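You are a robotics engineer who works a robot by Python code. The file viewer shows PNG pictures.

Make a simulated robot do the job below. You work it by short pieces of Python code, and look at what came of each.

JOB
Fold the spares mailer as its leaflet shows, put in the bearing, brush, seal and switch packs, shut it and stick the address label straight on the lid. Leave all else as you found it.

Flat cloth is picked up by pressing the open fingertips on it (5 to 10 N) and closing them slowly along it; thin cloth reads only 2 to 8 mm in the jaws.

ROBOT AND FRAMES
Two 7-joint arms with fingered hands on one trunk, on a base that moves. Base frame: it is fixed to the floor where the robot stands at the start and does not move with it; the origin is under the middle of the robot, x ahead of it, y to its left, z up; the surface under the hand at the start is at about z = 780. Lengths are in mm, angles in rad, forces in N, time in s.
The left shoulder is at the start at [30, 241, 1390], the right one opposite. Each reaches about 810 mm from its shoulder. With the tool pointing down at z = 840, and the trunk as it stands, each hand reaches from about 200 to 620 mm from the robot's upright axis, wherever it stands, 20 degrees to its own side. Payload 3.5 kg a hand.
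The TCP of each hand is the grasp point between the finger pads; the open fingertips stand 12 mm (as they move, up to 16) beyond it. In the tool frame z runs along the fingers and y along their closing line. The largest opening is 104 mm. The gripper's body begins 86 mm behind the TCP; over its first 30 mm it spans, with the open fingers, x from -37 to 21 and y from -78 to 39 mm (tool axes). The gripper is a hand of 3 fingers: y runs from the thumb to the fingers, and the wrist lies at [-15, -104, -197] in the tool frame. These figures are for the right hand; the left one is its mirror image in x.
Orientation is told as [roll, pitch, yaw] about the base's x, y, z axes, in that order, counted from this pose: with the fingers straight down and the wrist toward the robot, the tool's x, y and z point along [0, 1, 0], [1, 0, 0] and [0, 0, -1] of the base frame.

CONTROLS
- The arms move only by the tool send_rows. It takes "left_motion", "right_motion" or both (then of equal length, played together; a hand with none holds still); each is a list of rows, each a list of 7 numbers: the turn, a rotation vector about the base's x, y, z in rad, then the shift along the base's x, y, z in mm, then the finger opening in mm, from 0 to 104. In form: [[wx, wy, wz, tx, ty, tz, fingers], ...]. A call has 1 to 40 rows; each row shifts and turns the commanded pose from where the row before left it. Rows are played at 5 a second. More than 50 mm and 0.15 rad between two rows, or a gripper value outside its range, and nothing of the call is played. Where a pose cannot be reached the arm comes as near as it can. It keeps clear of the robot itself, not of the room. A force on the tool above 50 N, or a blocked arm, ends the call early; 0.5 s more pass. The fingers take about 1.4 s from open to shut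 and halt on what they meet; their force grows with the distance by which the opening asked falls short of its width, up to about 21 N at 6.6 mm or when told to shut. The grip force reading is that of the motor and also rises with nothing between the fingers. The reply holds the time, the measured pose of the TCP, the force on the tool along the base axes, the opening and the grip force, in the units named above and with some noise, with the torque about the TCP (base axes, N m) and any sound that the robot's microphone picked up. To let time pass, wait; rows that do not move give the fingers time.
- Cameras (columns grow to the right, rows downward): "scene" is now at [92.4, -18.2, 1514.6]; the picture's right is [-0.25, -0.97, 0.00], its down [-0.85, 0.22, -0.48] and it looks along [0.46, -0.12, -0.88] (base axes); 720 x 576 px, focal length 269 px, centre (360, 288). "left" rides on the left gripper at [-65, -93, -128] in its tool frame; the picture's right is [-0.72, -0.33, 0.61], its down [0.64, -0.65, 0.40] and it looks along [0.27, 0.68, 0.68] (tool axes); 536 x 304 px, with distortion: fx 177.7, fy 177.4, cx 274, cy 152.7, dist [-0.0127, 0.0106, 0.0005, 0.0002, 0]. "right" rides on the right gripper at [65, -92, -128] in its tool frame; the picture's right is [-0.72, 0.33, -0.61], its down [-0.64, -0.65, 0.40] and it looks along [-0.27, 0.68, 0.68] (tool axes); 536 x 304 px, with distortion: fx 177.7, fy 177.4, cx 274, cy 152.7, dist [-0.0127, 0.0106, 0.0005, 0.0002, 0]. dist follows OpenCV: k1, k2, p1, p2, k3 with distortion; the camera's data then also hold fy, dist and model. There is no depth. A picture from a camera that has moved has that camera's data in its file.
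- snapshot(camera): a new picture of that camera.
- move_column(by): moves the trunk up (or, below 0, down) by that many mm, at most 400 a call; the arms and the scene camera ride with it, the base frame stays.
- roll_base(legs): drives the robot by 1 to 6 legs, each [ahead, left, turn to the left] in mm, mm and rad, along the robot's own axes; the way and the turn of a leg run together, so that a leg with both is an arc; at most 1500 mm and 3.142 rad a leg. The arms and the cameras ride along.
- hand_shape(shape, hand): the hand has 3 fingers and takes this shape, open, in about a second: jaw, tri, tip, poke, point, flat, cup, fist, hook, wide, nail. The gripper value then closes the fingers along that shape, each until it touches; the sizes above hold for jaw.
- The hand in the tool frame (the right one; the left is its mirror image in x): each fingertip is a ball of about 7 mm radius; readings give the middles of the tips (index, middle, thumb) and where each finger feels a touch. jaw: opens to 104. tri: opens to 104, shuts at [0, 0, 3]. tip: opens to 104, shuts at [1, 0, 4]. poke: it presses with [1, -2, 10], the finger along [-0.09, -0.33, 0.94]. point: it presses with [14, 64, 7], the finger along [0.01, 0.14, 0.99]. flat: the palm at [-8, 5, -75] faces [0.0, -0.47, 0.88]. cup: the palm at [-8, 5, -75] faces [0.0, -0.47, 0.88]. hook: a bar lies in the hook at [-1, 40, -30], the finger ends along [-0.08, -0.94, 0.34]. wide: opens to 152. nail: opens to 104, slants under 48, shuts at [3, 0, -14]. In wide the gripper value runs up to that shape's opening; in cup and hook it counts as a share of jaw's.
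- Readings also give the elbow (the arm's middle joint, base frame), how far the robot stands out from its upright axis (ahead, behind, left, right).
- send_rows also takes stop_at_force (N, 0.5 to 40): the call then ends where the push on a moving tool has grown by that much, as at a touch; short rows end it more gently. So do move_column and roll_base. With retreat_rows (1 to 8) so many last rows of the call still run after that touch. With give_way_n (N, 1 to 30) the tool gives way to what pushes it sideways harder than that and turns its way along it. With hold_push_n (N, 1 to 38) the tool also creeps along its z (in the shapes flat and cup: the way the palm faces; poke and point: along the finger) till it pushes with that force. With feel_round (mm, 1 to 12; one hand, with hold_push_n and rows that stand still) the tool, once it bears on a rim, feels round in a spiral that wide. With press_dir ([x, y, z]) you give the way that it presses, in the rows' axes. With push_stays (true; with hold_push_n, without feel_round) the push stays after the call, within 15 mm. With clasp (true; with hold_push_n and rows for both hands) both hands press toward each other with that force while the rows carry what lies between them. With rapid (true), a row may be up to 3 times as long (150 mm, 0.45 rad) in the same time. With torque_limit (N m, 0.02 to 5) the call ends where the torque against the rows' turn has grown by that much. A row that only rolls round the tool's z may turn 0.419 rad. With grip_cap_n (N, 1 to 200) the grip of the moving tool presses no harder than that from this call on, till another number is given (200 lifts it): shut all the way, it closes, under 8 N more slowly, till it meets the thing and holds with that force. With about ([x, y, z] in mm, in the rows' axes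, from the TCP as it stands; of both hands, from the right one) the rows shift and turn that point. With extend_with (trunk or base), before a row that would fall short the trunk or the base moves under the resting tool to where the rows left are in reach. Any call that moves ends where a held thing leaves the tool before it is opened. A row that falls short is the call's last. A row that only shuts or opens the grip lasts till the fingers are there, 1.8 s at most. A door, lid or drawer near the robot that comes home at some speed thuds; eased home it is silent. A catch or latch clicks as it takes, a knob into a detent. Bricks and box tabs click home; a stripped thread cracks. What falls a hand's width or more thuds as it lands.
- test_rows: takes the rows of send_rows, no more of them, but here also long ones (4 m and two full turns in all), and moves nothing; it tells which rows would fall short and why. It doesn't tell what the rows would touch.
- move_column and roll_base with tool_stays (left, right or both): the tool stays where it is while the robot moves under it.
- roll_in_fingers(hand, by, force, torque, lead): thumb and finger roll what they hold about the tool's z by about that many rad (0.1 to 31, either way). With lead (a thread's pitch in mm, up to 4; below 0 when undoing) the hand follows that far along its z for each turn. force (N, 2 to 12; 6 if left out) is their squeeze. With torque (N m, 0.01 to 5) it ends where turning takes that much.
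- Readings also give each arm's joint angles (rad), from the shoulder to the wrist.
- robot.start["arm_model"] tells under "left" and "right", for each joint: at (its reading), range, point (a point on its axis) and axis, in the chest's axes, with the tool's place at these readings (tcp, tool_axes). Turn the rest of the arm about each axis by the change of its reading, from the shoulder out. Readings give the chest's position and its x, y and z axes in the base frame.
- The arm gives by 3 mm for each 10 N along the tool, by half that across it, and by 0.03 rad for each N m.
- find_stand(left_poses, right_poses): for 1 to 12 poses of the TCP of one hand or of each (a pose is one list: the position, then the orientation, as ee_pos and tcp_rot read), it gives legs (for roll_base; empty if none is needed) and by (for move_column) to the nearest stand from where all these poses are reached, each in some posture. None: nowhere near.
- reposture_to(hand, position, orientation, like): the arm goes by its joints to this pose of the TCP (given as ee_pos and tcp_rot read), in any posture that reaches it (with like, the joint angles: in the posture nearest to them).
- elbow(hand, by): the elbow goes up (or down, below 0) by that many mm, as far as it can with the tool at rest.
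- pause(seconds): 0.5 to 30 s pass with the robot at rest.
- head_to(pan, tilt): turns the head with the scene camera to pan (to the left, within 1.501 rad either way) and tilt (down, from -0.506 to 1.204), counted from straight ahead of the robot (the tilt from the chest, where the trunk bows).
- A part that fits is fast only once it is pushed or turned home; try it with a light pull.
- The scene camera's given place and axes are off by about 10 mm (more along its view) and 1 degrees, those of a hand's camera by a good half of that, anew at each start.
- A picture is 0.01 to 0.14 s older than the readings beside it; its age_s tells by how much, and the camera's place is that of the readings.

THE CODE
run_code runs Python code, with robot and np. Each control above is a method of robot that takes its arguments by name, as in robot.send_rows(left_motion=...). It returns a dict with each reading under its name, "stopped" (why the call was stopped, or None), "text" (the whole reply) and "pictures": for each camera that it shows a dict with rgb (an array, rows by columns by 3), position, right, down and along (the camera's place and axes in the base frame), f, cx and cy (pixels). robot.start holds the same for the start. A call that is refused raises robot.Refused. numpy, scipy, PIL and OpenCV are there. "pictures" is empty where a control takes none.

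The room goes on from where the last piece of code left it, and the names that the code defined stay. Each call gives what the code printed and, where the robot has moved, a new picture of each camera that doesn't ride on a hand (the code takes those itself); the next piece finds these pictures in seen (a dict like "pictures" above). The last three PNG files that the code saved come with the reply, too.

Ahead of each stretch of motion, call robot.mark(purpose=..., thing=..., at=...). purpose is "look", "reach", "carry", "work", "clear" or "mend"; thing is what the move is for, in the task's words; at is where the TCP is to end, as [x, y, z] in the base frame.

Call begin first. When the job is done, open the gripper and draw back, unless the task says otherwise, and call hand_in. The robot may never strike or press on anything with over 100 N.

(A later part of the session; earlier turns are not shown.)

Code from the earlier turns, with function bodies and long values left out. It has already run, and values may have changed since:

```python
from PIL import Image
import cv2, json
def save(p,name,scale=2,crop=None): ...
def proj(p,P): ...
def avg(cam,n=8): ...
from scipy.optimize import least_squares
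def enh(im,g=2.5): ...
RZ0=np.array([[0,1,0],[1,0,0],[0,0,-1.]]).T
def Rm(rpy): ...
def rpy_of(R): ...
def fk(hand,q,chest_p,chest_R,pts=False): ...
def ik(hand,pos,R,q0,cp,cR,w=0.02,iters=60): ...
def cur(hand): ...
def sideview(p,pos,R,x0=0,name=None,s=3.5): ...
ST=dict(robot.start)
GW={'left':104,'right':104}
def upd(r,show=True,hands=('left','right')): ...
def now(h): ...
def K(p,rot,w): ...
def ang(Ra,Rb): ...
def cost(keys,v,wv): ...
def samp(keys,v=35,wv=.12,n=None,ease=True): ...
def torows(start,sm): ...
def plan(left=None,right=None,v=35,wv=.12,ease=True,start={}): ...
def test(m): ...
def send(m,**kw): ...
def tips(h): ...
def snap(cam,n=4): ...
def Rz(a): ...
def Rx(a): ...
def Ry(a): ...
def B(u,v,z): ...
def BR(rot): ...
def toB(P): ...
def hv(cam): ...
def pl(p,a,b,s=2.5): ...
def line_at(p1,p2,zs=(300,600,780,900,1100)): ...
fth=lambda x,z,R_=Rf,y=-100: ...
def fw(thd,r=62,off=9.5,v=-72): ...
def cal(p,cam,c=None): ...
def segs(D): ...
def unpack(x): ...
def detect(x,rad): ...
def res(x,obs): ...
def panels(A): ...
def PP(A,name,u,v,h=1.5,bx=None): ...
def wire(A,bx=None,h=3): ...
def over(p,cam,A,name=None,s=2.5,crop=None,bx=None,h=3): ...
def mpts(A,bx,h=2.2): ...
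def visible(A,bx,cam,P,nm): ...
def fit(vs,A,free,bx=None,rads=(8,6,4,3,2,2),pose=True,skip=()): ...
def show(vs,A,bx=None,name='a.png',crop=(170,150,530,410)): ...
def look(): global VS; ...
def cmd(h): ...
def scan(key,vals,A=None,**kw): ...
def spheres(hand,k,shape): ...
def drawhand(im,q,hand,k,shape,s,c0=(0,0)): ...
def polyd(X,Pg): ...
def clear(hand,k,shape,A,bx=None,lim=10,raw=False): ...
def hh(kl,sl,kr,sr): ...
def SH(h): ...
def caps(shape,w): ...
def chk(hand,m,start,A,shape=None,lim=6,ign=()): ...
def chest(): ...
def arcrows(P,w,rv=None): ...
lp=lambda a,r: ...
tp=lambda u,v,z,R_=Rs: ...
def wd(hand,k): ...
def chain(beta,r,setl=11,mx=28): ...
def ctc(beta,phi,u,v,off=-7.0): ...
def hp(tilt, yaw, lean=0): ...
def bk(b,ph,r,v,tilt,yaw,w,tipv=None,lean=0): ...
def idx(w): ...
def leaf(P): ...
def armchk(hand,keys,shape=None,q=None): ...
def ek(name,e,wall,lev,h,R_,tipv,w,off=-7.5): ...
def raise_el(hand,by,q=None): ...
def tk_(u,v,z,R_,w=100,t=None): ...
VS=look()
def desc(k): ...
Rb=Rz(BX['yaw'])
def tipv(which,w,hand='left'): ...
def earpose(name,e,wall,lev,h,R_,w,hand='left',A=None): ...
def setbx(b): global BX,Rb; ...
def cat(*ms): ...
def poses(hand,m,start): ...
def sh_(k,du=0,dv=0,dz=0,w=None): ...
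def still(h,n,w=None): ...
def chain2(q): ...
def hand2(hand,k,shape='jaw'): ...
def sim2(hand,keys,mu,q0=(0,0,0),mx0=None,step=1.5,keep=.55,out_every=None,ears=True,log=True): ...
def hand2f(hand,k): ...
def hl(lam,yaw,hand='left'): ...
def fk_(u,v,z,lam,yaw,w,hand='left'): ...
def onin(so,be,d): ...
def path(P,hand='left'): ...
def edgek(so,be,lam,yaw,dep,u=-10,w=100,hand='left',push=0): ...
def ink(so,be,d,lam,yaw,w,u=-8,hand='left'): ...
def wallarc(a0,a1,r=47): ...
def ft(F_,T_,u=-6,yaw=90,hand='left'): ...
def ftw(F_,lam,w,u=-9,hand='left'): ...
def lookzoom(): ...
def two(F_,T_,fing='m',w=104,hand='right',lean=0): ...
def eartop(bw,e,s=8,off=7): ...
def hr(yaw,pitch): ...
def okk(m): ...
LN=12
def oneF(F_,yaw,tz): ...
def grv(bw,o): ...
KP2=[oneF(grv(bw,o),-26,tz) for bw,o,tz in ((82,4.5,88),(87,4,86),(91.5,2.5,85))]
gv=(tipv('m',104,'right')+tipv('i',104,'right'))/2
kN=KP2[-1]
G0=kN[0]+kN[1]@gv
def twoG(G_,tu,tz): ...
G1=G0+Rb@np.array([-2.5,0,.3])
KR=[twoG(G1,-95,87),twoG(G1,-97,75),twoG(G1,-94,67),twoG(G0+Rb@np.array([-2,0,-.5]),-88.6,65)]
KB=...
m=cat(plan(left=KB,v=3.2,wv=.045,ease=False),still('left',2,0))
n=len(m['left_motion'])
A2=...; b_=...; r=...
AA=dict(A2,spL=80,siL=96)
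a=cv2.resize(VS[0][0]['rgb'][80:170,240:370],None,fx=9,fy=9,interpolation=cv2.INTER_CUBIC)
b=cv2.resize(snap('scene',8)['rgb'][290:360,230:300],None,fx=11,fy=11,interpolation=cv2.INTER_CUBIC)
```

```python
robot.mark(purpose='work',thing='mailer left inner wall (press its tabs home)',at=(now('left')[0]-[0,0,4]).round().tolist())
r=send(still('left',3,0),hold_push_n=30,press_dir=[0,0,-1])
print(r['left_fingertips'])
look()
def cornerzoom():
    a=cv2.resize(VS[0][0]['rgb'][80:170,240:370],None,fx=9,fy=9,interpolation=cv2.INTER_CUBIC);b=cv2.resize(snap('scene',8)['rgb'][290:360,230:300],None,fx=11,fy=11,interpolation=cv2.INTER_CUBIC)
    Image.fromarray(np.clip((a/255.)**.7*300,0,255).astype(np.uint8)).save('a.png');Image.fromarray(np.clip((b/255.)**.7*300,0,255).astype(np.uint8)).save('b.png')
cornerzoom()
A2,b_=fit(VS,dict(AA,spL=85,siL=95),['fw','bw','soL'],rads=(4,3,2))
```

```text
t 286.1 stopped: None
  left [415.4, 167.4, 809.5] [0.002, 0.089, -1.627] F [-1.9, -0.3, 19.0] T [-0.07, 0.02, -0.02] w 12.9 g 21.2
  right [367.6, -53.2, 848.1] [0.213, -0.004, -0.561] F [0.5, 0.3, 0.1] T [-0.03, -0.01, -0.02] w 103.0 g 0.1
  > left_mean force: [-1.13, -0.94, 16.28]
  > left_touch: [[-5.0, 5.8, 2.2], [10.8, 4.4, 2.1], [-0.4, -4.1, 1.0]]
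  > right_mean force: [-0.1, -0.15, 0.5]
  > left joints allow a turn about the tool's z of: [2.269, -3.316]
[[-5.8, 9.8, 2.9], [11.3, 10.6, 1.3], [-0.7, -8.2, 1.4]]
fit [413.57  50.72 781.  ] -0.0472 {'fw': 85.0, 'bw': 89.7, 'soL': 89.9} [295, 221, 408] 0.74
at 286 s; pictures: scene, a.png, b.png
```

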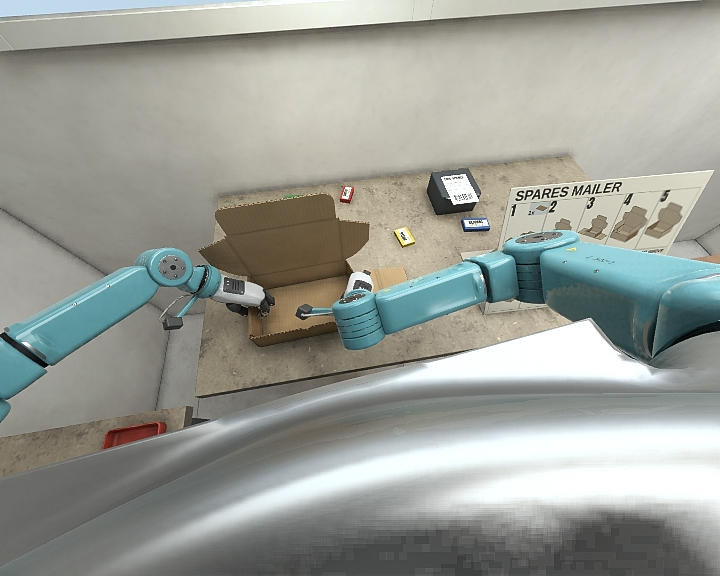

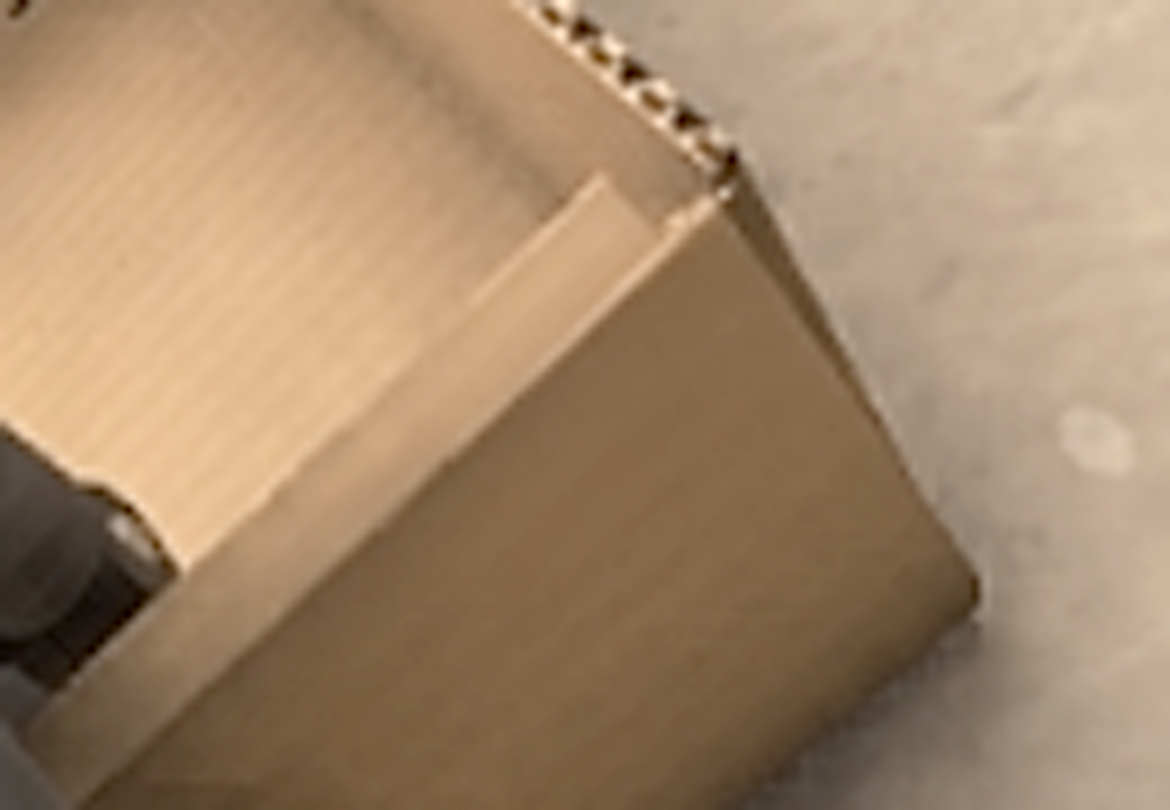

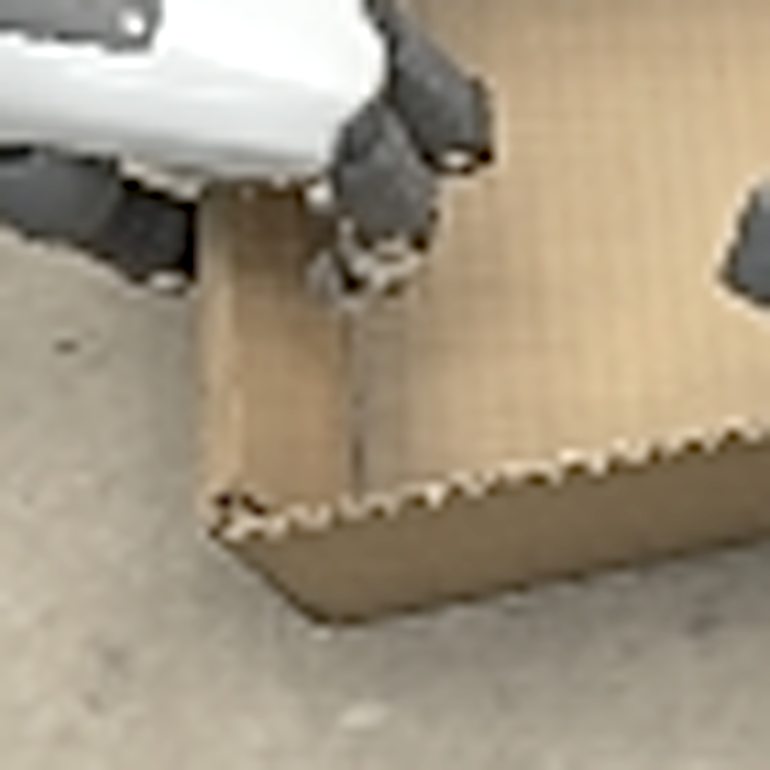

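```python
setbx(b_);AA=dict(A2,spL=80,siL=100,feL=90,beL=90)
def tipk(F_,R_,w,f='i',hand='right'): return K(B(*F_)-R_@tipv(f,w,hand),R_,w)
def RR(yaw,tu=0,tv=0): return Rb@Ry(np.radians(tu))@Rx(np.radians(-tv))@Rz(np.radians(yaw))@RZ0   # top tilted toward +u by tu, toward +v by tv
for yaw in (50,65,80):
    for tu,tv in ((0,0),(-10,0),(-10,-10),(-18,-5)):
        k=tipk((-56,114.5,84.5),RR(yaw,tu,tv),104);print(yaw,tu,tv,hh(now('left'),'jaw',k,'jaw'),(k[0]+k[1]@np.array([-15,-104,-197])).round(),clear('right',k,'jaw',AA,lim=5),wd('right',k))
```

```text
50 0 0 6.3 [ 268.   34. 1066.] {'feL': (3.7, [6, 59, 3]), 'soL': (2.8, [6, 59, 3]), 'spL': (-0.1, [6, 59, 3]), 'siL': (-0.1, [6, 59, 3])} 412.4
50 -10 0 12.5 [ 234.   35. 1048.] {'feL': (3.7, [6, 59, 3]), 'soL': (2.8, [6, 59, 3]), 'spL': (-0.1, [6, 59, 3]), 'siL': (-0.1, [6, 59, 3])} 406.7
50 -10 -10 11.5 [ 238.    2. 1021.] {'feL': (3.7, [6, 59, 3]), 'soL': (2.9, [6, 59, 3]), 'spL': (-0.1, [6, 59, 3]), 'siL': (-0.1, [6, 59, 3])} 403.2
50 -18 -5 14.6 [ 214.   19. 1017.] {'feL': (3.7, [6, 59, 3]), 'soL': (2.8, [6, 59, 3]), 'spL': (-0.1, [6, 59, 3]), 'siL': (-0.1, [6, 59, 3])} 405.9
65 0 0 4.9 [ 306.   14. 1066.] {'feL': (3.7, [6, 59, 3]), 'soL': (2.8, [6, 59, 3]), 'spL': (-0.1, [6, 59, 3]), 'siL': (-0.1, [6, 59, 3])} 421.5
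65 -10 0 12.2 [ 272.   15. 1054.] {'feL': (3.7, [6, 59, 3]), 'soL': (2.8, [6, 59, 3]), 'spL': (-0.1, [6, 59, 3]), 'siL': (-0.1, [6, 59, 3])} 408.8
65 -10 -10 11.0 [ 276.  -17. 1025.] {'feL': (3.7, [6, 59, 3]), 'soL': (2.9, [6, 59, 3]), 'spL': (-0.1, [6, 59, 3]), 'siL': (-0.1, [6, 59, 3])} 409.2
65 -18 -5 14.8 [ 250.   -1. 1027.] {'fw': (4.9, [0, -60, 2]), 'feL': (3.7, [6, 59, 3]), 'soL': (2.8, [6, 59, 3]), 'spL': (-0.1, [6, 59, 3]), 'siL': (-0.1, [6, 59, 3])} 403.6
80 0 0 5.2 [ 348.    4. 1066.] {'feL': (3.2, [-11, 59, 4]), 'soL': (2.8, [6, 59, 3]), 'spL': (-0.5, [-11, 59, 4]), 'siL': (-0.5, [-11, 59, 4])} 443.2
80 -10 0 11.2 [ 313.    6. 1062.] {'feL': (3.7, [6, 59, 3]), 'soL': (2.8, [6, 59, 3]), 'spL': (-0.1, [6, 59, 3]), 'siL': (-0.1, [6, 59, 3])} 423.5
80 -10 -10 11.9 [ 317.  -27. 1031.] {'fw': (4.2, [0, -58, -4]), 'feL': (3.7, [6, 59, 3]), 'soL': (2.9, [6, 59, 3]), 'spL': (-0.1, [6, 59, 3]), 'siL': (-0.1, [6, 59, 3])} 425.5
80 -18 -5 13.8 [ 290.  -10. 1039.] {'feL': (3.7, [6, 59, 3]), 'soL': (2.8, [6, 59, 3]), 'spL': (-0.1, [6, 59, 3]), 'siL': (-0.1, [6, 59, 3])} 412.6
at 286 s; pictures: none, as the robot has not moved
```

```python
kp=tipk((-56,114.5,87),RR(62,-8,0),104)
c0=now('right')
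KR=[sh_(c0,-3,3,26),tipk((0,-75,112),RR(-5,-2,-6),104),tipk((-25,15,114),RR(28,-3,-2),104),tipk((-52,92,108),RR(56,-7,0),104),sh_(kp,0,-1,10),kp]
m=plan(right=KR,v=34,wv=.135);chk('right',m,c0,AA,lim=8);print([hh(now('left'),'jaw',k,'jaw') for k in poses('right',m,c0)])
if okk(m):
    robot.mark(purpose='reach',thing='mailer left wall top',at=kp[0].round().tolist())
    r=send(m);print(toB(tips('right')))
    robot.mark(purpose='work',thing='mailer left wall top (press the tabs home)',at=(kp[0]-[0,0,4]).round().tolist())
    r=send(still('right',5),hold_push_n=28,press_dir=[0,0,-1]);print(toB(tips('right')));print([l for l in r['text'].split('\n') if not l.startswith(('left_','right_'))])
    look();cornerzoom()
```

```text
row 0 right {'fw': (6.6, [0, -60, 2])}
  row 14 right {'feL': (6.2, [6, 59, 3]), 'soL': (5.0, [6, 59, 3]), 'spL': (2.4, [6, 59, 3]), 'siL': (2.4, [6, 59, 3])}
[153.0, 155.1, 158.7, 143.2, 126.7, 109.0, 90.4, 71.1, 51.7, 34.3, 20.6, 11.2, 3.9, 8.7, 10.9]
15 rows: every row is in reach
t 289.6 stopped: None
  left [415.1, 167.5, 808.6] [0.004, 0.088, -1.63] F [-1.3, 0.0, 17.1] T [-0.06, 0.06, -0.02] w 12.9 g 20.8
  right [337.7, 112.5, 866.2] [-0.127, -0.062, 1.04] F [-0.4, -0.3, -1.3] T [0.01, -0.01, -0.03] w 103.0 g 0.1
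  > left_touch: [[-5.6, 6.5, 2.6], [11.4, 5.9, 2.1], [-0.1, -3.9, 0.7]]
  > right joints allow a turn about the tool's z of: [1.396, -0.873]
[[ -57.54  110.77   84.74]
 [ -40.91  105.18   86.62]
 [-106.05    4.43   79.44]]
t 291.1 stopped: None
  left [415.4, 168.6, 808.1] [0.006, 0.091, -1.627] F [-0.1, 1.5, 16.3] T [-0.07, 0.01, -0.04] w 12.9 g 20.8
  right [337.4, 116.4, 854.0] [-0.125, -0.109, 1.043] F [-1.7, -2.9, 18.9] T [1.08, -0.6, 0.02] w 103.3 g 0.1
  > left_mean force: [-0.51, 0.68, 16.06]
  > left_touch: [[-4.6, 6.2, 3.0], [11.2, 5.8, 2.5], [0.1, -3.8, 0.7]]
  > right_mean force: [-1.96, -2.34, 13.57]
  > right_touch: [[5.7, 62.9, 3.9], [-8.2, 63.7, 6.6], -]
  > right joints allow a turn about the tool's z of: [1.396, -0.698]
[[ -56.01  122.55   77.48]
 [ -41.77  106.71   76.76]
 [-106.22    8.53   64.41]]
['time: 291.1', "right joints allow a turn about the tool's z of: [1.396, -0.698]", 'trunk travel left (down, up): [-375.0, 379.0]', 'robot x, y, heading: [0.1, -4.5, 0.001]', 'stands out: [486.0, 240.0, 487.0, 308.0]', 'chest position: [24.8, -1.5, 1280.8]', 'chest axes: [[0.9973, 0.0001, -0.0735], [0.0, 1.0, 0.0009], [0.0735, -0.0009, 0.9973]]', 'head pan, tilt: [-0.255, 1.073]']
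at 291 s; pictures: scene, a.png, b.png
```

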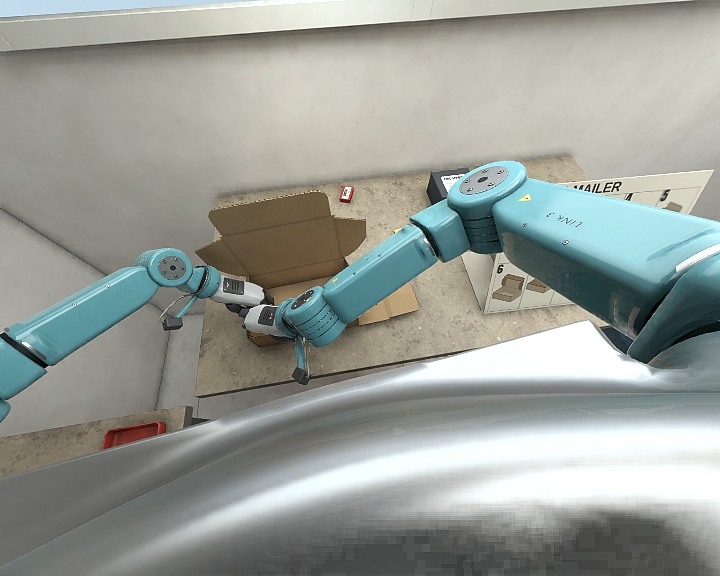

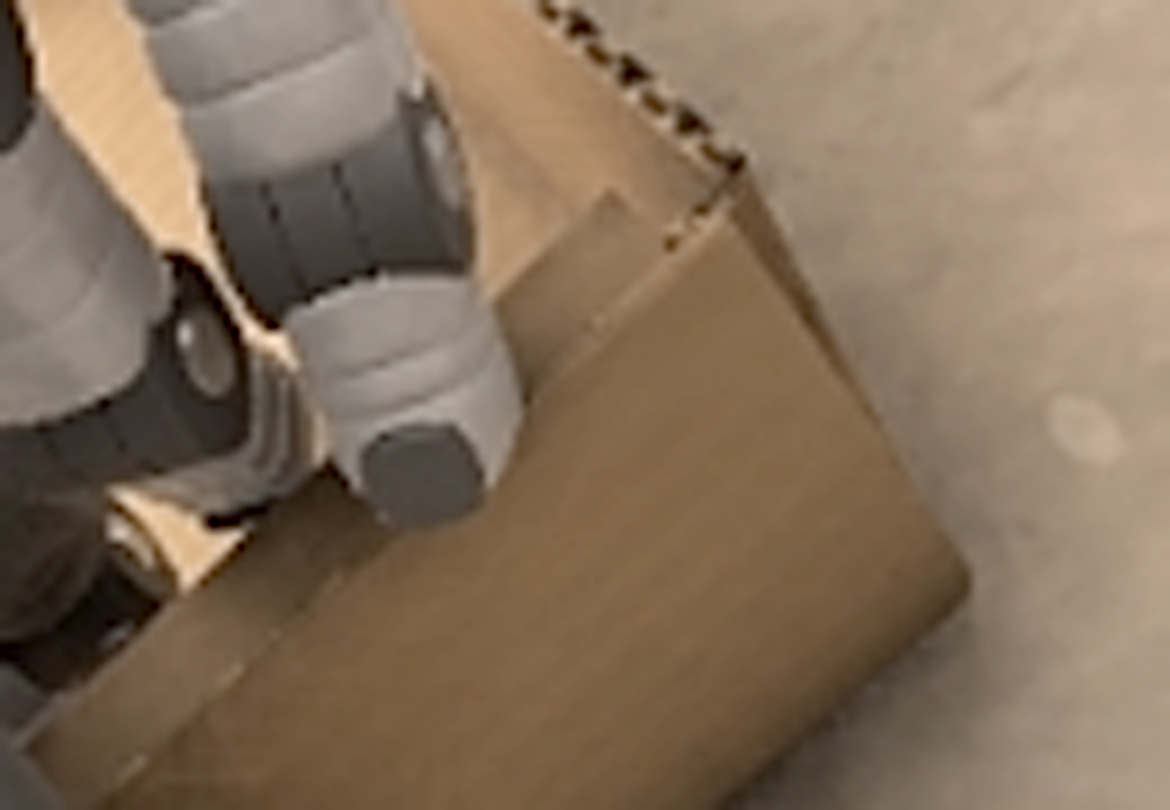

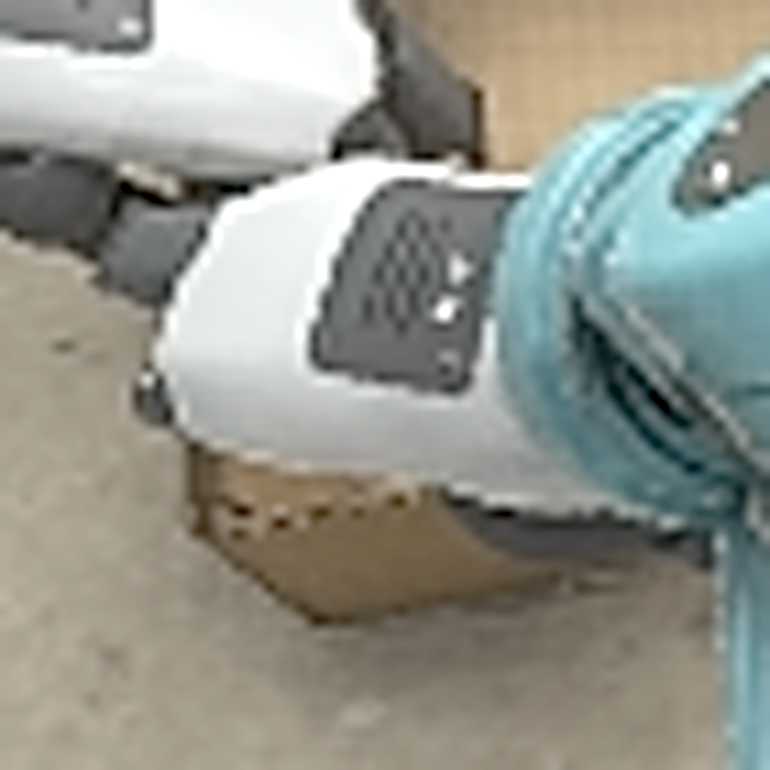

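```python
A2,b_=fit(VS,dict(AA),['fw','bw','soL'],rads=(4,3,2),skip=('spL','siL'))
p=VS[0][0];q=cal(p,'left');cr=(285,85,345,140);s=13;ims=[]
for sp in (55,72,90):
    im=np.clip((cv2.resize(p['rgb'][cr[1]:cr[3],cr[0]:cr[2]],None,fx=s,fy=s,interpolation=cv2.INTER_CUBIC)/255.)**.8*330-20,0,255).astype(np.uint8)
    A_=dict(A2,spL=sp,siL=270-A2['soL']-sp)
    for nm_,pts_,col in (('soL',[(-77.5,150),(-77.5,194.5),(-30,194.5)],(255,0,0)),('spL',[(-30,194.5),(-73.5,194.5),(-73.5,200.7),(-30,200.7)],(0,160,0)),('siL',[(-73.5,200.7),(-30,200.7)],(0,0,255)),('fw',[(-149.7,90),(-149.7,117.5),(-110,117.5)],(255,0,255))):
        uv=(proj(q,np.array([PP(A_,nm_,u,v,0,b_) for u,v in pts_]))-cr[:2])*s;cv2.polylines(im,[uv.astype(np.int32)],False,col,1)
    ims.append(im)
Image.fromarray(np.vstack([np.hstack(ims[:2]),np.hstack([ims[2],np.clip((cv2.resize(p['rgb'][cr[1]:cr[3],cr[0]:cr[2]],None,fx=s,fy=s,interpolation=cv2.INTER_CUBIC)/255.)**.8*330-20,0,255).astype(np.uint8)])])).save('a.png')
save(VS[1][0],'b.png',2.5)
```

```text
fit [413.07  52.67 781.  ] -0.0322 {'fw': 86.0, 'bw': 88.6, 'soL': 89.2} [124, 75, 271] 0.64
at 291 s; pictures: a.png, b.png
```

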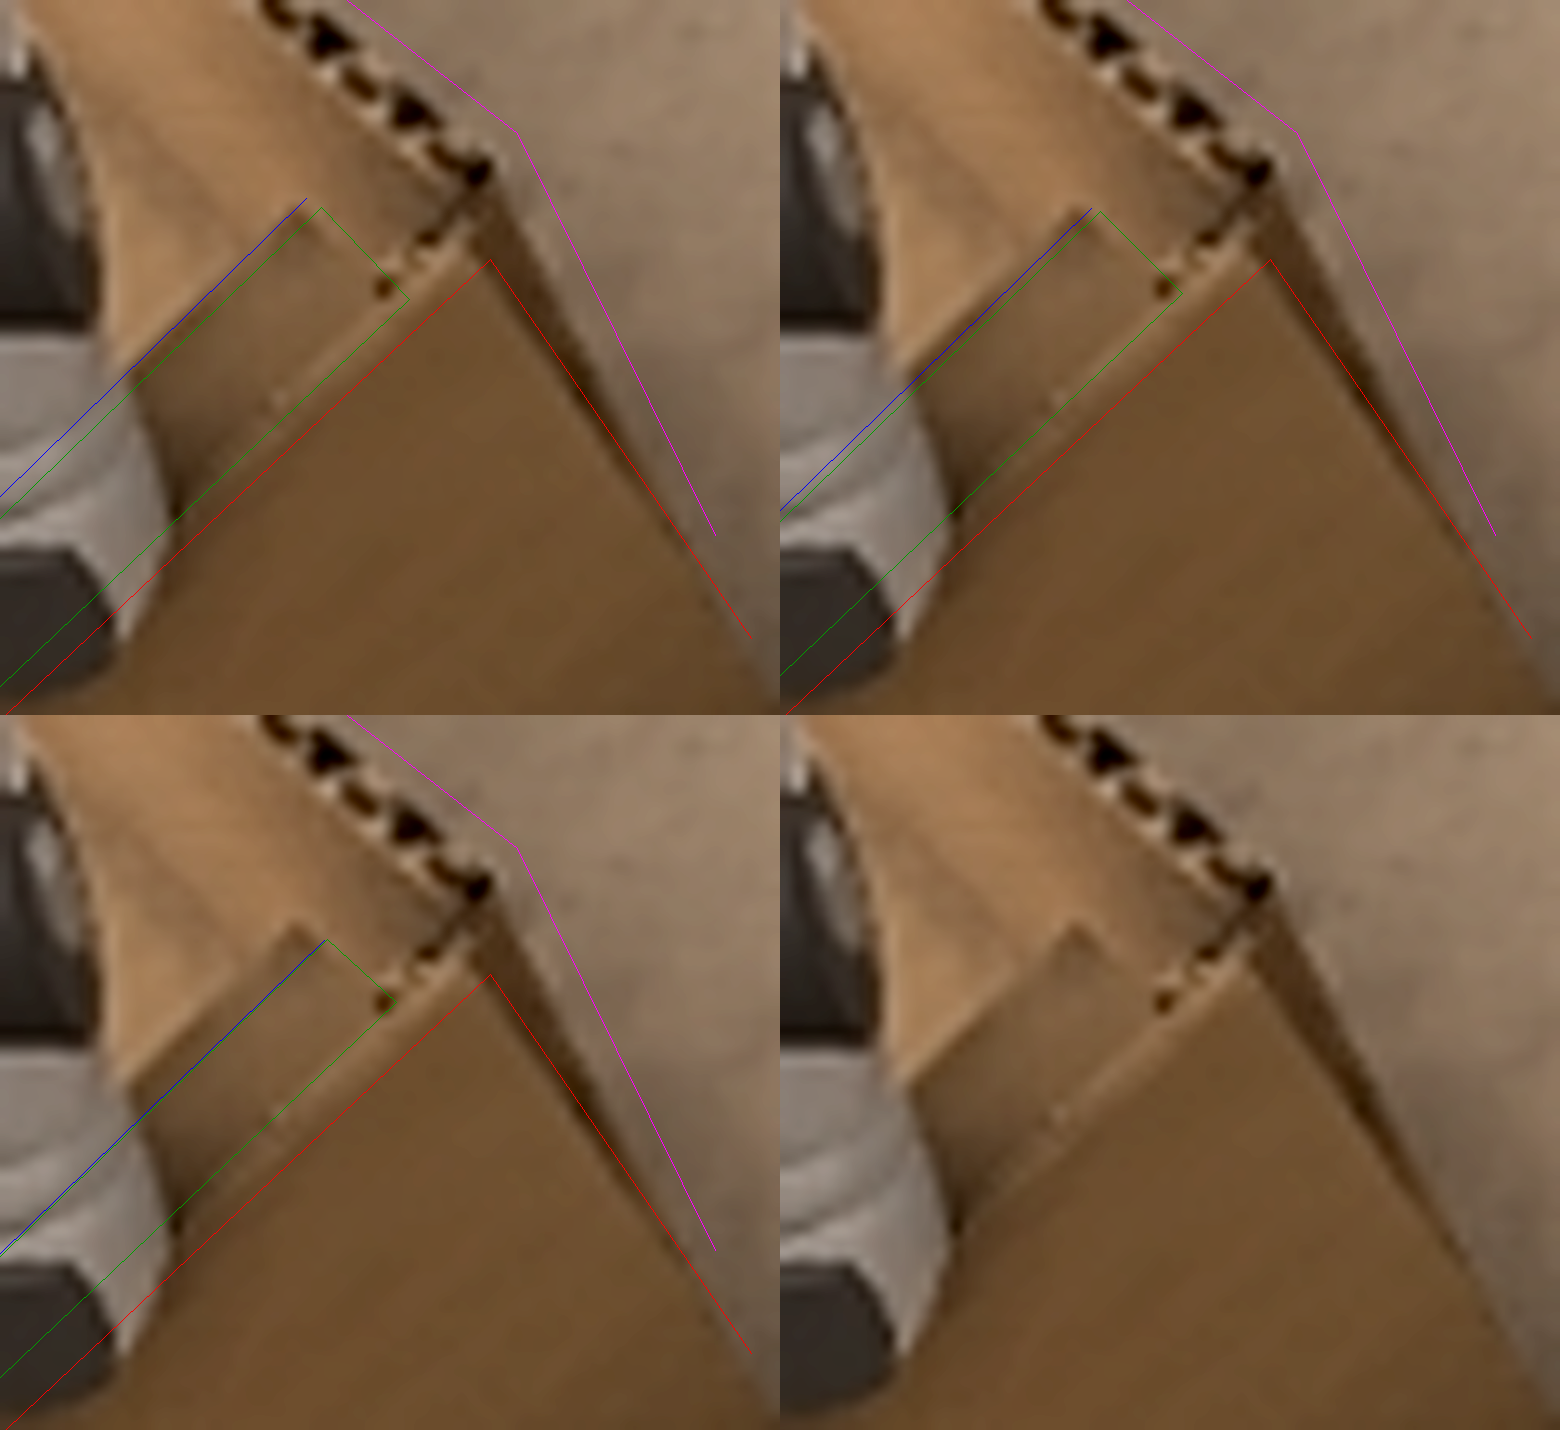

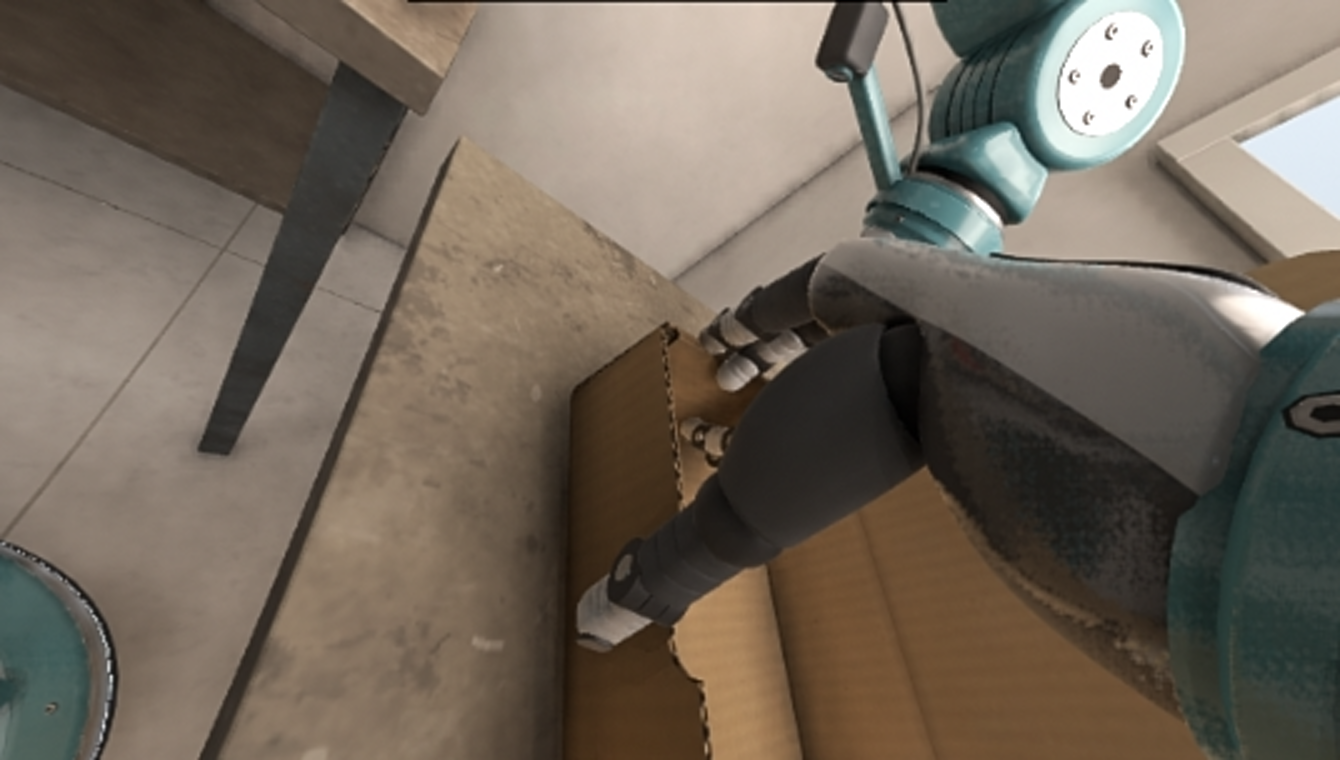

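```python
setbx({'c':np.array([413.5,51.5,781.]),'yaw':-0.043});c0=cmd('right');c0=K(c0[0],RR(62,-8,0),104);print(toB(c0[0]),toB(now('right')[0]))
kp=K(B(-52,112.5,92),RR(88,-9,0),0)
KR=[sh_(c0,0,0,30,w=95),K(B(-62,92,100),RR(76,-9,0),45),sh_(kp,0,0,4),kp]
m=cat(plan(right=KR,start={'right':c0},v=14,wv=.09),still('right',1,0));chk('right',m,c0,AA,lim=6);print([hh(now('left'),'jaw',k,'jaw') for k in poses('right',m,c0)],[round(x[6]) for x in m['right_motion']])
if okk(m):
    robot.mark(purpose='mend',thing='mailer left wall top (press with the shut hand)',at=kp[0].round().tolist())
    r=send(m);print(toB(tips('right')),r['right_fingertips'],toB(tips('left')))
    look();cornerzoom()
```

```text
[-78.39  58.15  63.12] [-78.82  61.57  73.  ]
  row 0 right {'feL': (-3.1, [6, 58, 3]), 'soL': (0.1, [6, 58, 3]), 'spL': (-4.6, [6, 59, -4]), 'siL': (-6.0, [6, 58, 3])}
  row 1 right {'spL': (2.9, [6, 56, 3]), 'siL': (2.9, [6, 56, 3])}
  row 8 right {'feL': (5.7, [6, 7, 4]), 'soL': (3.2, [6, 7, 4]), 'spL': (2.8, [6, 7, 4]), 'siL': (3.2, [6, 7, 4])}
  row 9 right {'feL': (5.7, [6, 7, 4]), 'soL': (3.2, [6, 7, 4]), 'spL': (2.8, [6, 7, 4]), 'siL': (3.2, [6, 7, 4])}
[10.6, 10.7, 12.1, 14.6, 11.2, 9.0, 7.4, 7.4, 7.5, 7.5] [102, 98, 90, 73, 56, 38, 20, 2, 0, 0]
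10 rows: every row is in reach
t 293.6 stopped: None
  left [416.2, 166.6, 808.3] [0.005, 0.091, -1.628] F [-1.9, -1.4, 14.5] T [-0.05, 0.04, -0.01] w 12.8 g 21.0
  right [366.0, 165.2, 874.4] [-0.16, -0.003, 1.49] F [0.8, -0.1, 0.1] T [0.01, 0.0, 0.01] w 14.7 g 0.1
  > left_touch: [[-5.2, 5.8, 2.9], [10.6, 6.0, 2.6], [-0.8, -3.8, 0.0]]
  > right joints allow a turn about the tool's z of: [1.396, -0.175]
[[-56.62 124.14  87.71]
 [-40.89 124.54  90.85]
 [-53.09  93.48  90.6 ]] [[5.6, 12.4, 4.9], [-10.4, 13.4, 4.3], [0.5, -18.1, 2.7]] [[ -8.17 105.7   23.49]
 [  8.81 104.31  23.98]
 [ -1.9  125.13  26.41]]
at 294 s; pictures: scene, a.png, b.png
```

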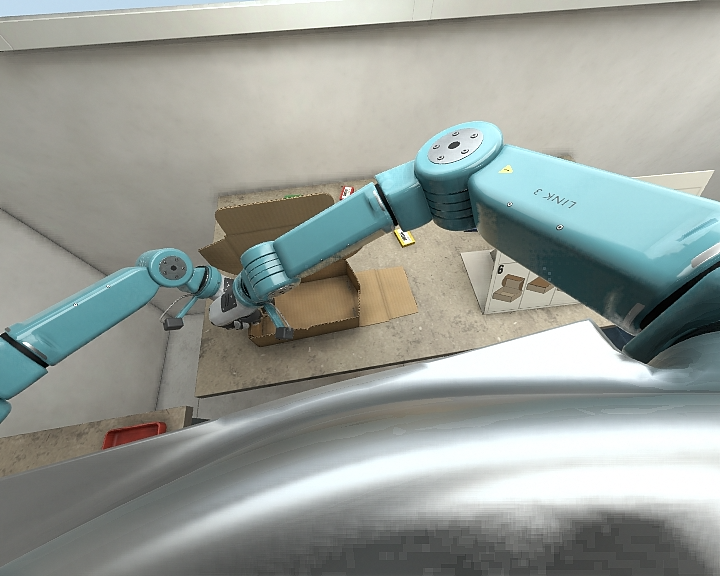

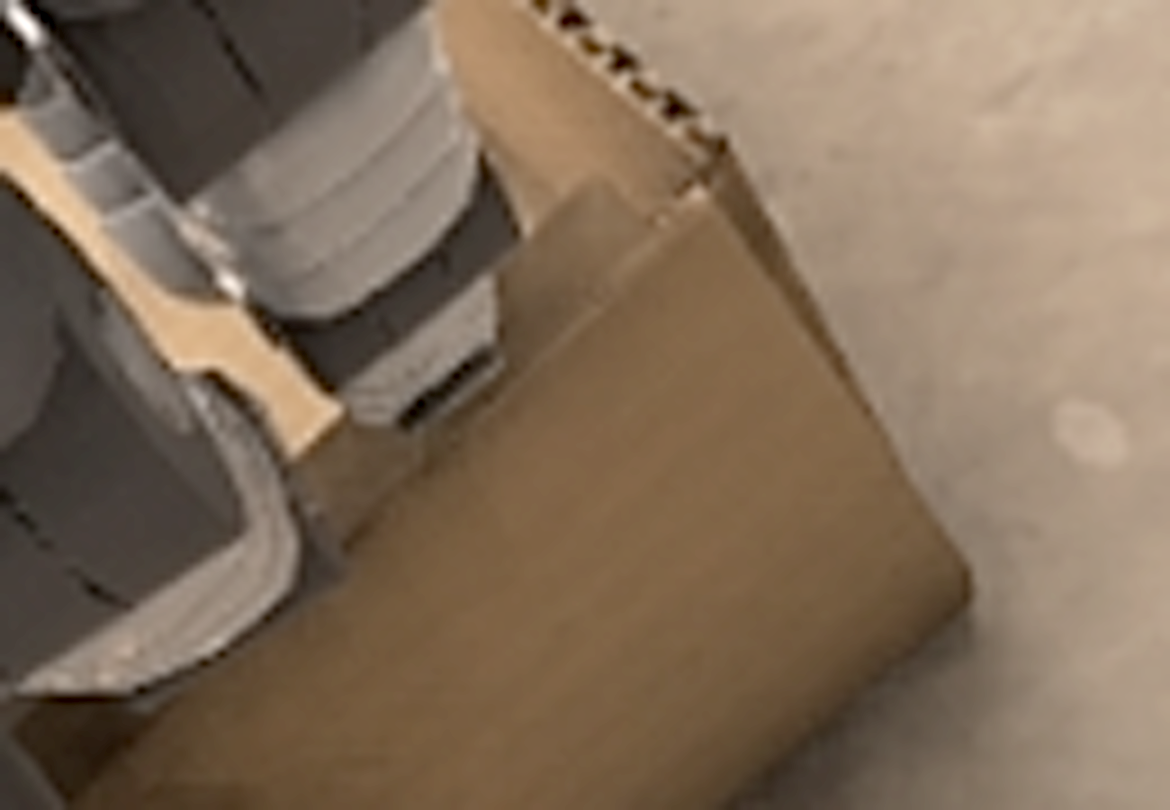

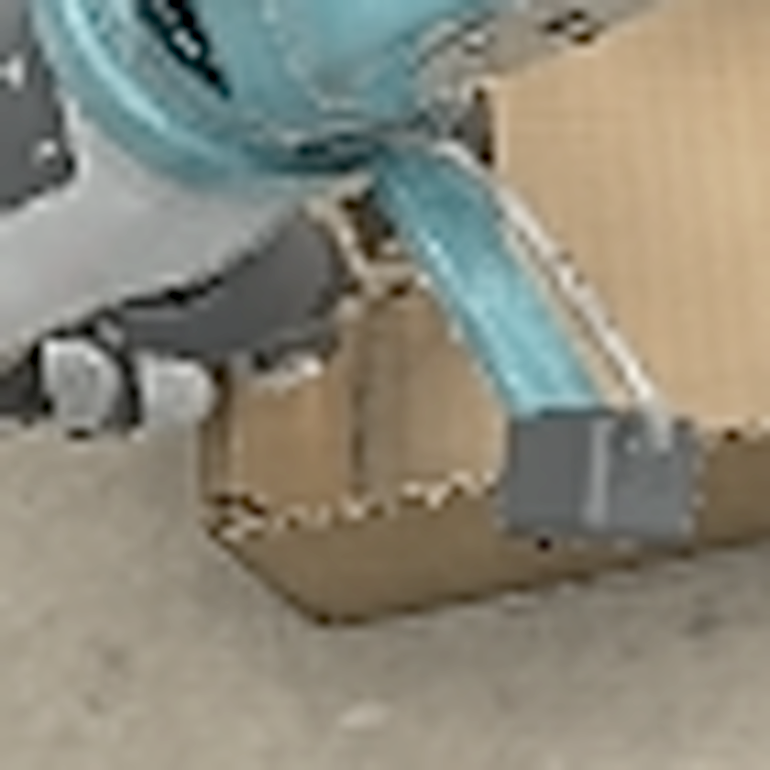

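```python
def refresh():
    r=robot.snapshot(camera='scene');upd(r,show=False);return r
r=refresh();print(list(r.keys())[:8],ST['right_fingertips'],ST['right_width'],toB(tips('right')),toB(tips('left')))
```

```text
['stopped', 'text', 'taken', 'pictures'] [[5.6, 12.4, 4.9], [-10.4, 13.4, 4.3], [0.5, -18.1, 2.7]] 14.7 [[-56.62 124.14  87.71]
 [-40.89 124.54  90.85]
 [-53.09  93.48  90.6 ]] [[ -8.17 105.7   23.49]
 [  8.81 104.31  23.98]
 [ -1.9  125.13  26.41]]
at 294 s; pictures: none, as the robot has not moved
```

```python
def tipsnow(h):
    t=robot.test_rows(**{h+'_motion':[[0,0,0,0,0,0,GW[h]]]})['text'];l=[x for x in t.split('\n') if x.startswith(h+' fingertips at')][0];return np.array(json.loads(l[l.index('[['):]))
print(toB(tipsnow('right')),toB(tipsnow('left')))
pp=hv('right');save(pp,'a.png',2.5)
```

```text
[[-56.68 119.17  87.  ]
 [-40.65 118.86  90.  ]
 [-51.82  99.36  89.  ]] [[-10.2  109.16  16.  ]
 [  5.87 107.85  17.  ]
 [ -4.98 127.4   20.  ]]
at 294 s; pictures: scene, a.png
```

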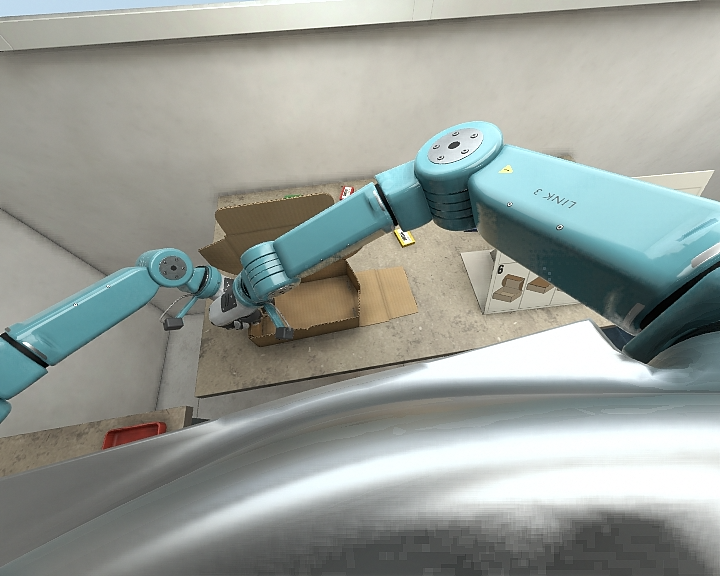

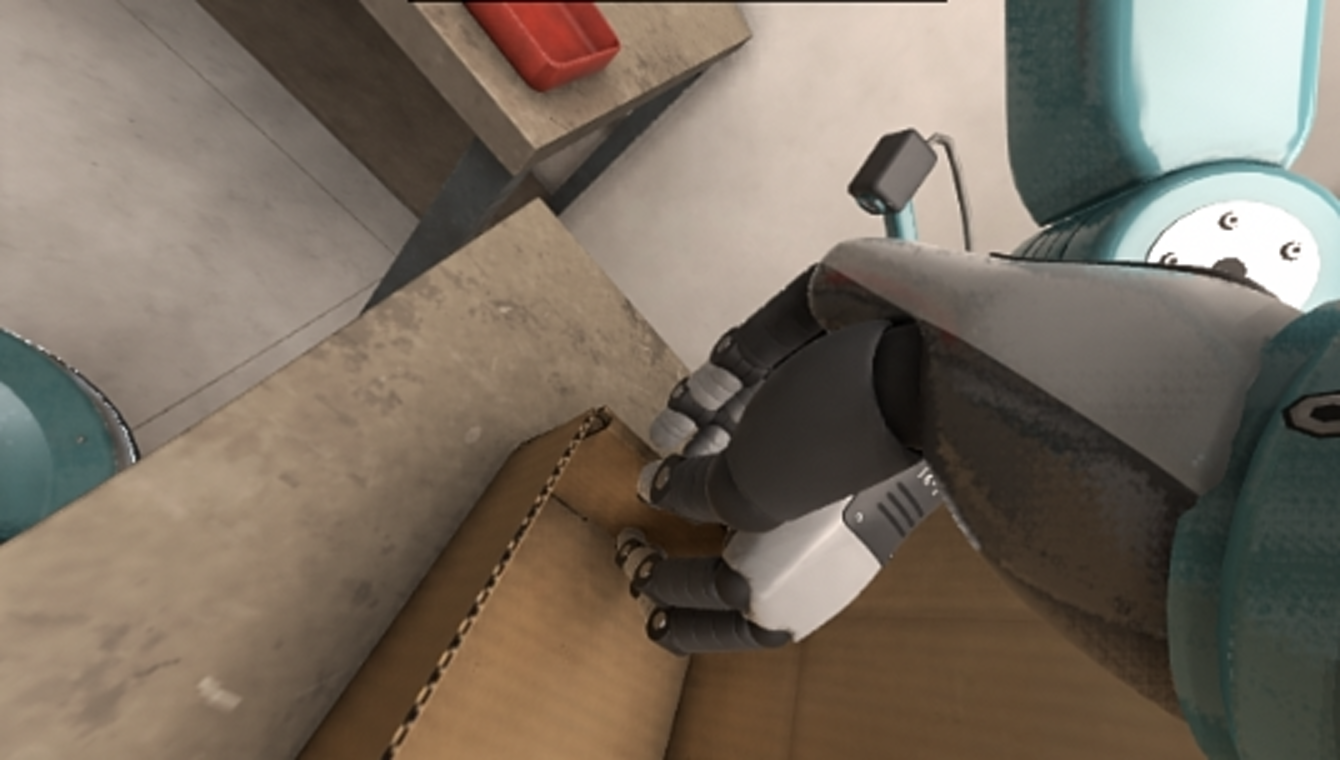

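```python
def slotzoom(p,name,cr=(205,185,255,225),s=22):
    Image.fromarray(np.clip((cv2.resize(p['rgb'][cr[1]:cr[3],cr[0]:cr[2]],None,fx=s,fy=s,interpolation=cv2.INTER_CUBIC)/255.)**.7*330-20,0,255).astype(np.uint8)).save(name)
slotzoom(pp,'a.png')
d=Rb@np.array([0,-1.9,-1.2])
robot.mark(purpose='work',thing='mailer left wall top (press the tabs home)',at=(kp[0]+[0,-4,-6]).round().tolist())
r=send({'right_motion':[[0,0,0,*d,0],[0,0,0,*d,0]]});print(toB(tips('right')))
r=send(still('right',8),hold_push_n=30,press_dir=[0,0,-1]);print(toB(tips('right')))
look();slotzoom(VS[1][0],'b.png',cr=(200,180,250,220));slotzoom(VS[0][0],'c.png',cr=(285,85,345,140),s=14)
```

```text
t 295.0 stopped: None
  left [416.2, 166.6, 808.3] [0.003, 0.091, -1.628] F [-0.2, -0.4, 15.6] T [-0.04, 0.03, 0.02] w 12.8 g 20.9
  right [365.9, 162.3, 871.5] [-0.158, -0.001, 1.489] F [-0.5, 0.2, 0.5] T [-0.01, 0.0, 0.0] w 0.0 g 21.1
  > left_touch: [[-4.8, 5.7, 3.2], [10.7, 5.9, 1.5], [-0.2, -3.8, -0.1]]
  > right joints allow a turn about the tool's z of: [1.396, -0.175]
[[-58.09 111.48  85.42]
 [-41.62 108.44  89.47]
 [-52.07 105.44  89.44]]
t 296.7 stopped: None
  left [414.1, 167.8, 807.0] [0.005, 0.093, -1.629] F [1.2, -1.0, 13.0] T [-0.05, -0.02, 0.04] w 12.9 g 21.0
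  right [364.5, 165.9, 867.4] [-0.156, -0.02, 1.495] F [0.6, 0.1, 30.7] T [-0.01, 0.26, 0.0] w 0.0 g 20.7
  > left_mean force: [-0.01, -0.92, 13.46]
  > left_touch: [[-5.4, 5.6, 3.2], [10.9, 5.2, 2.7], [-0.7, -4.1, 0.2]]
  > right_mean force: [0.42, -0.54, 21.81]
  > right_touch: [[5.6, -2.2, 7.2], -, -]
  > right joints allow a turn about the tool's z of: [1.396, -0.175]
  > heard: click, click
[[-58.71 111.01  83.39]
 [-43.18 112.06  85.35]
 [-51.92 106.85  85.01]]
at 297 s; pictures: scene, a.png, b.png, c.png
```

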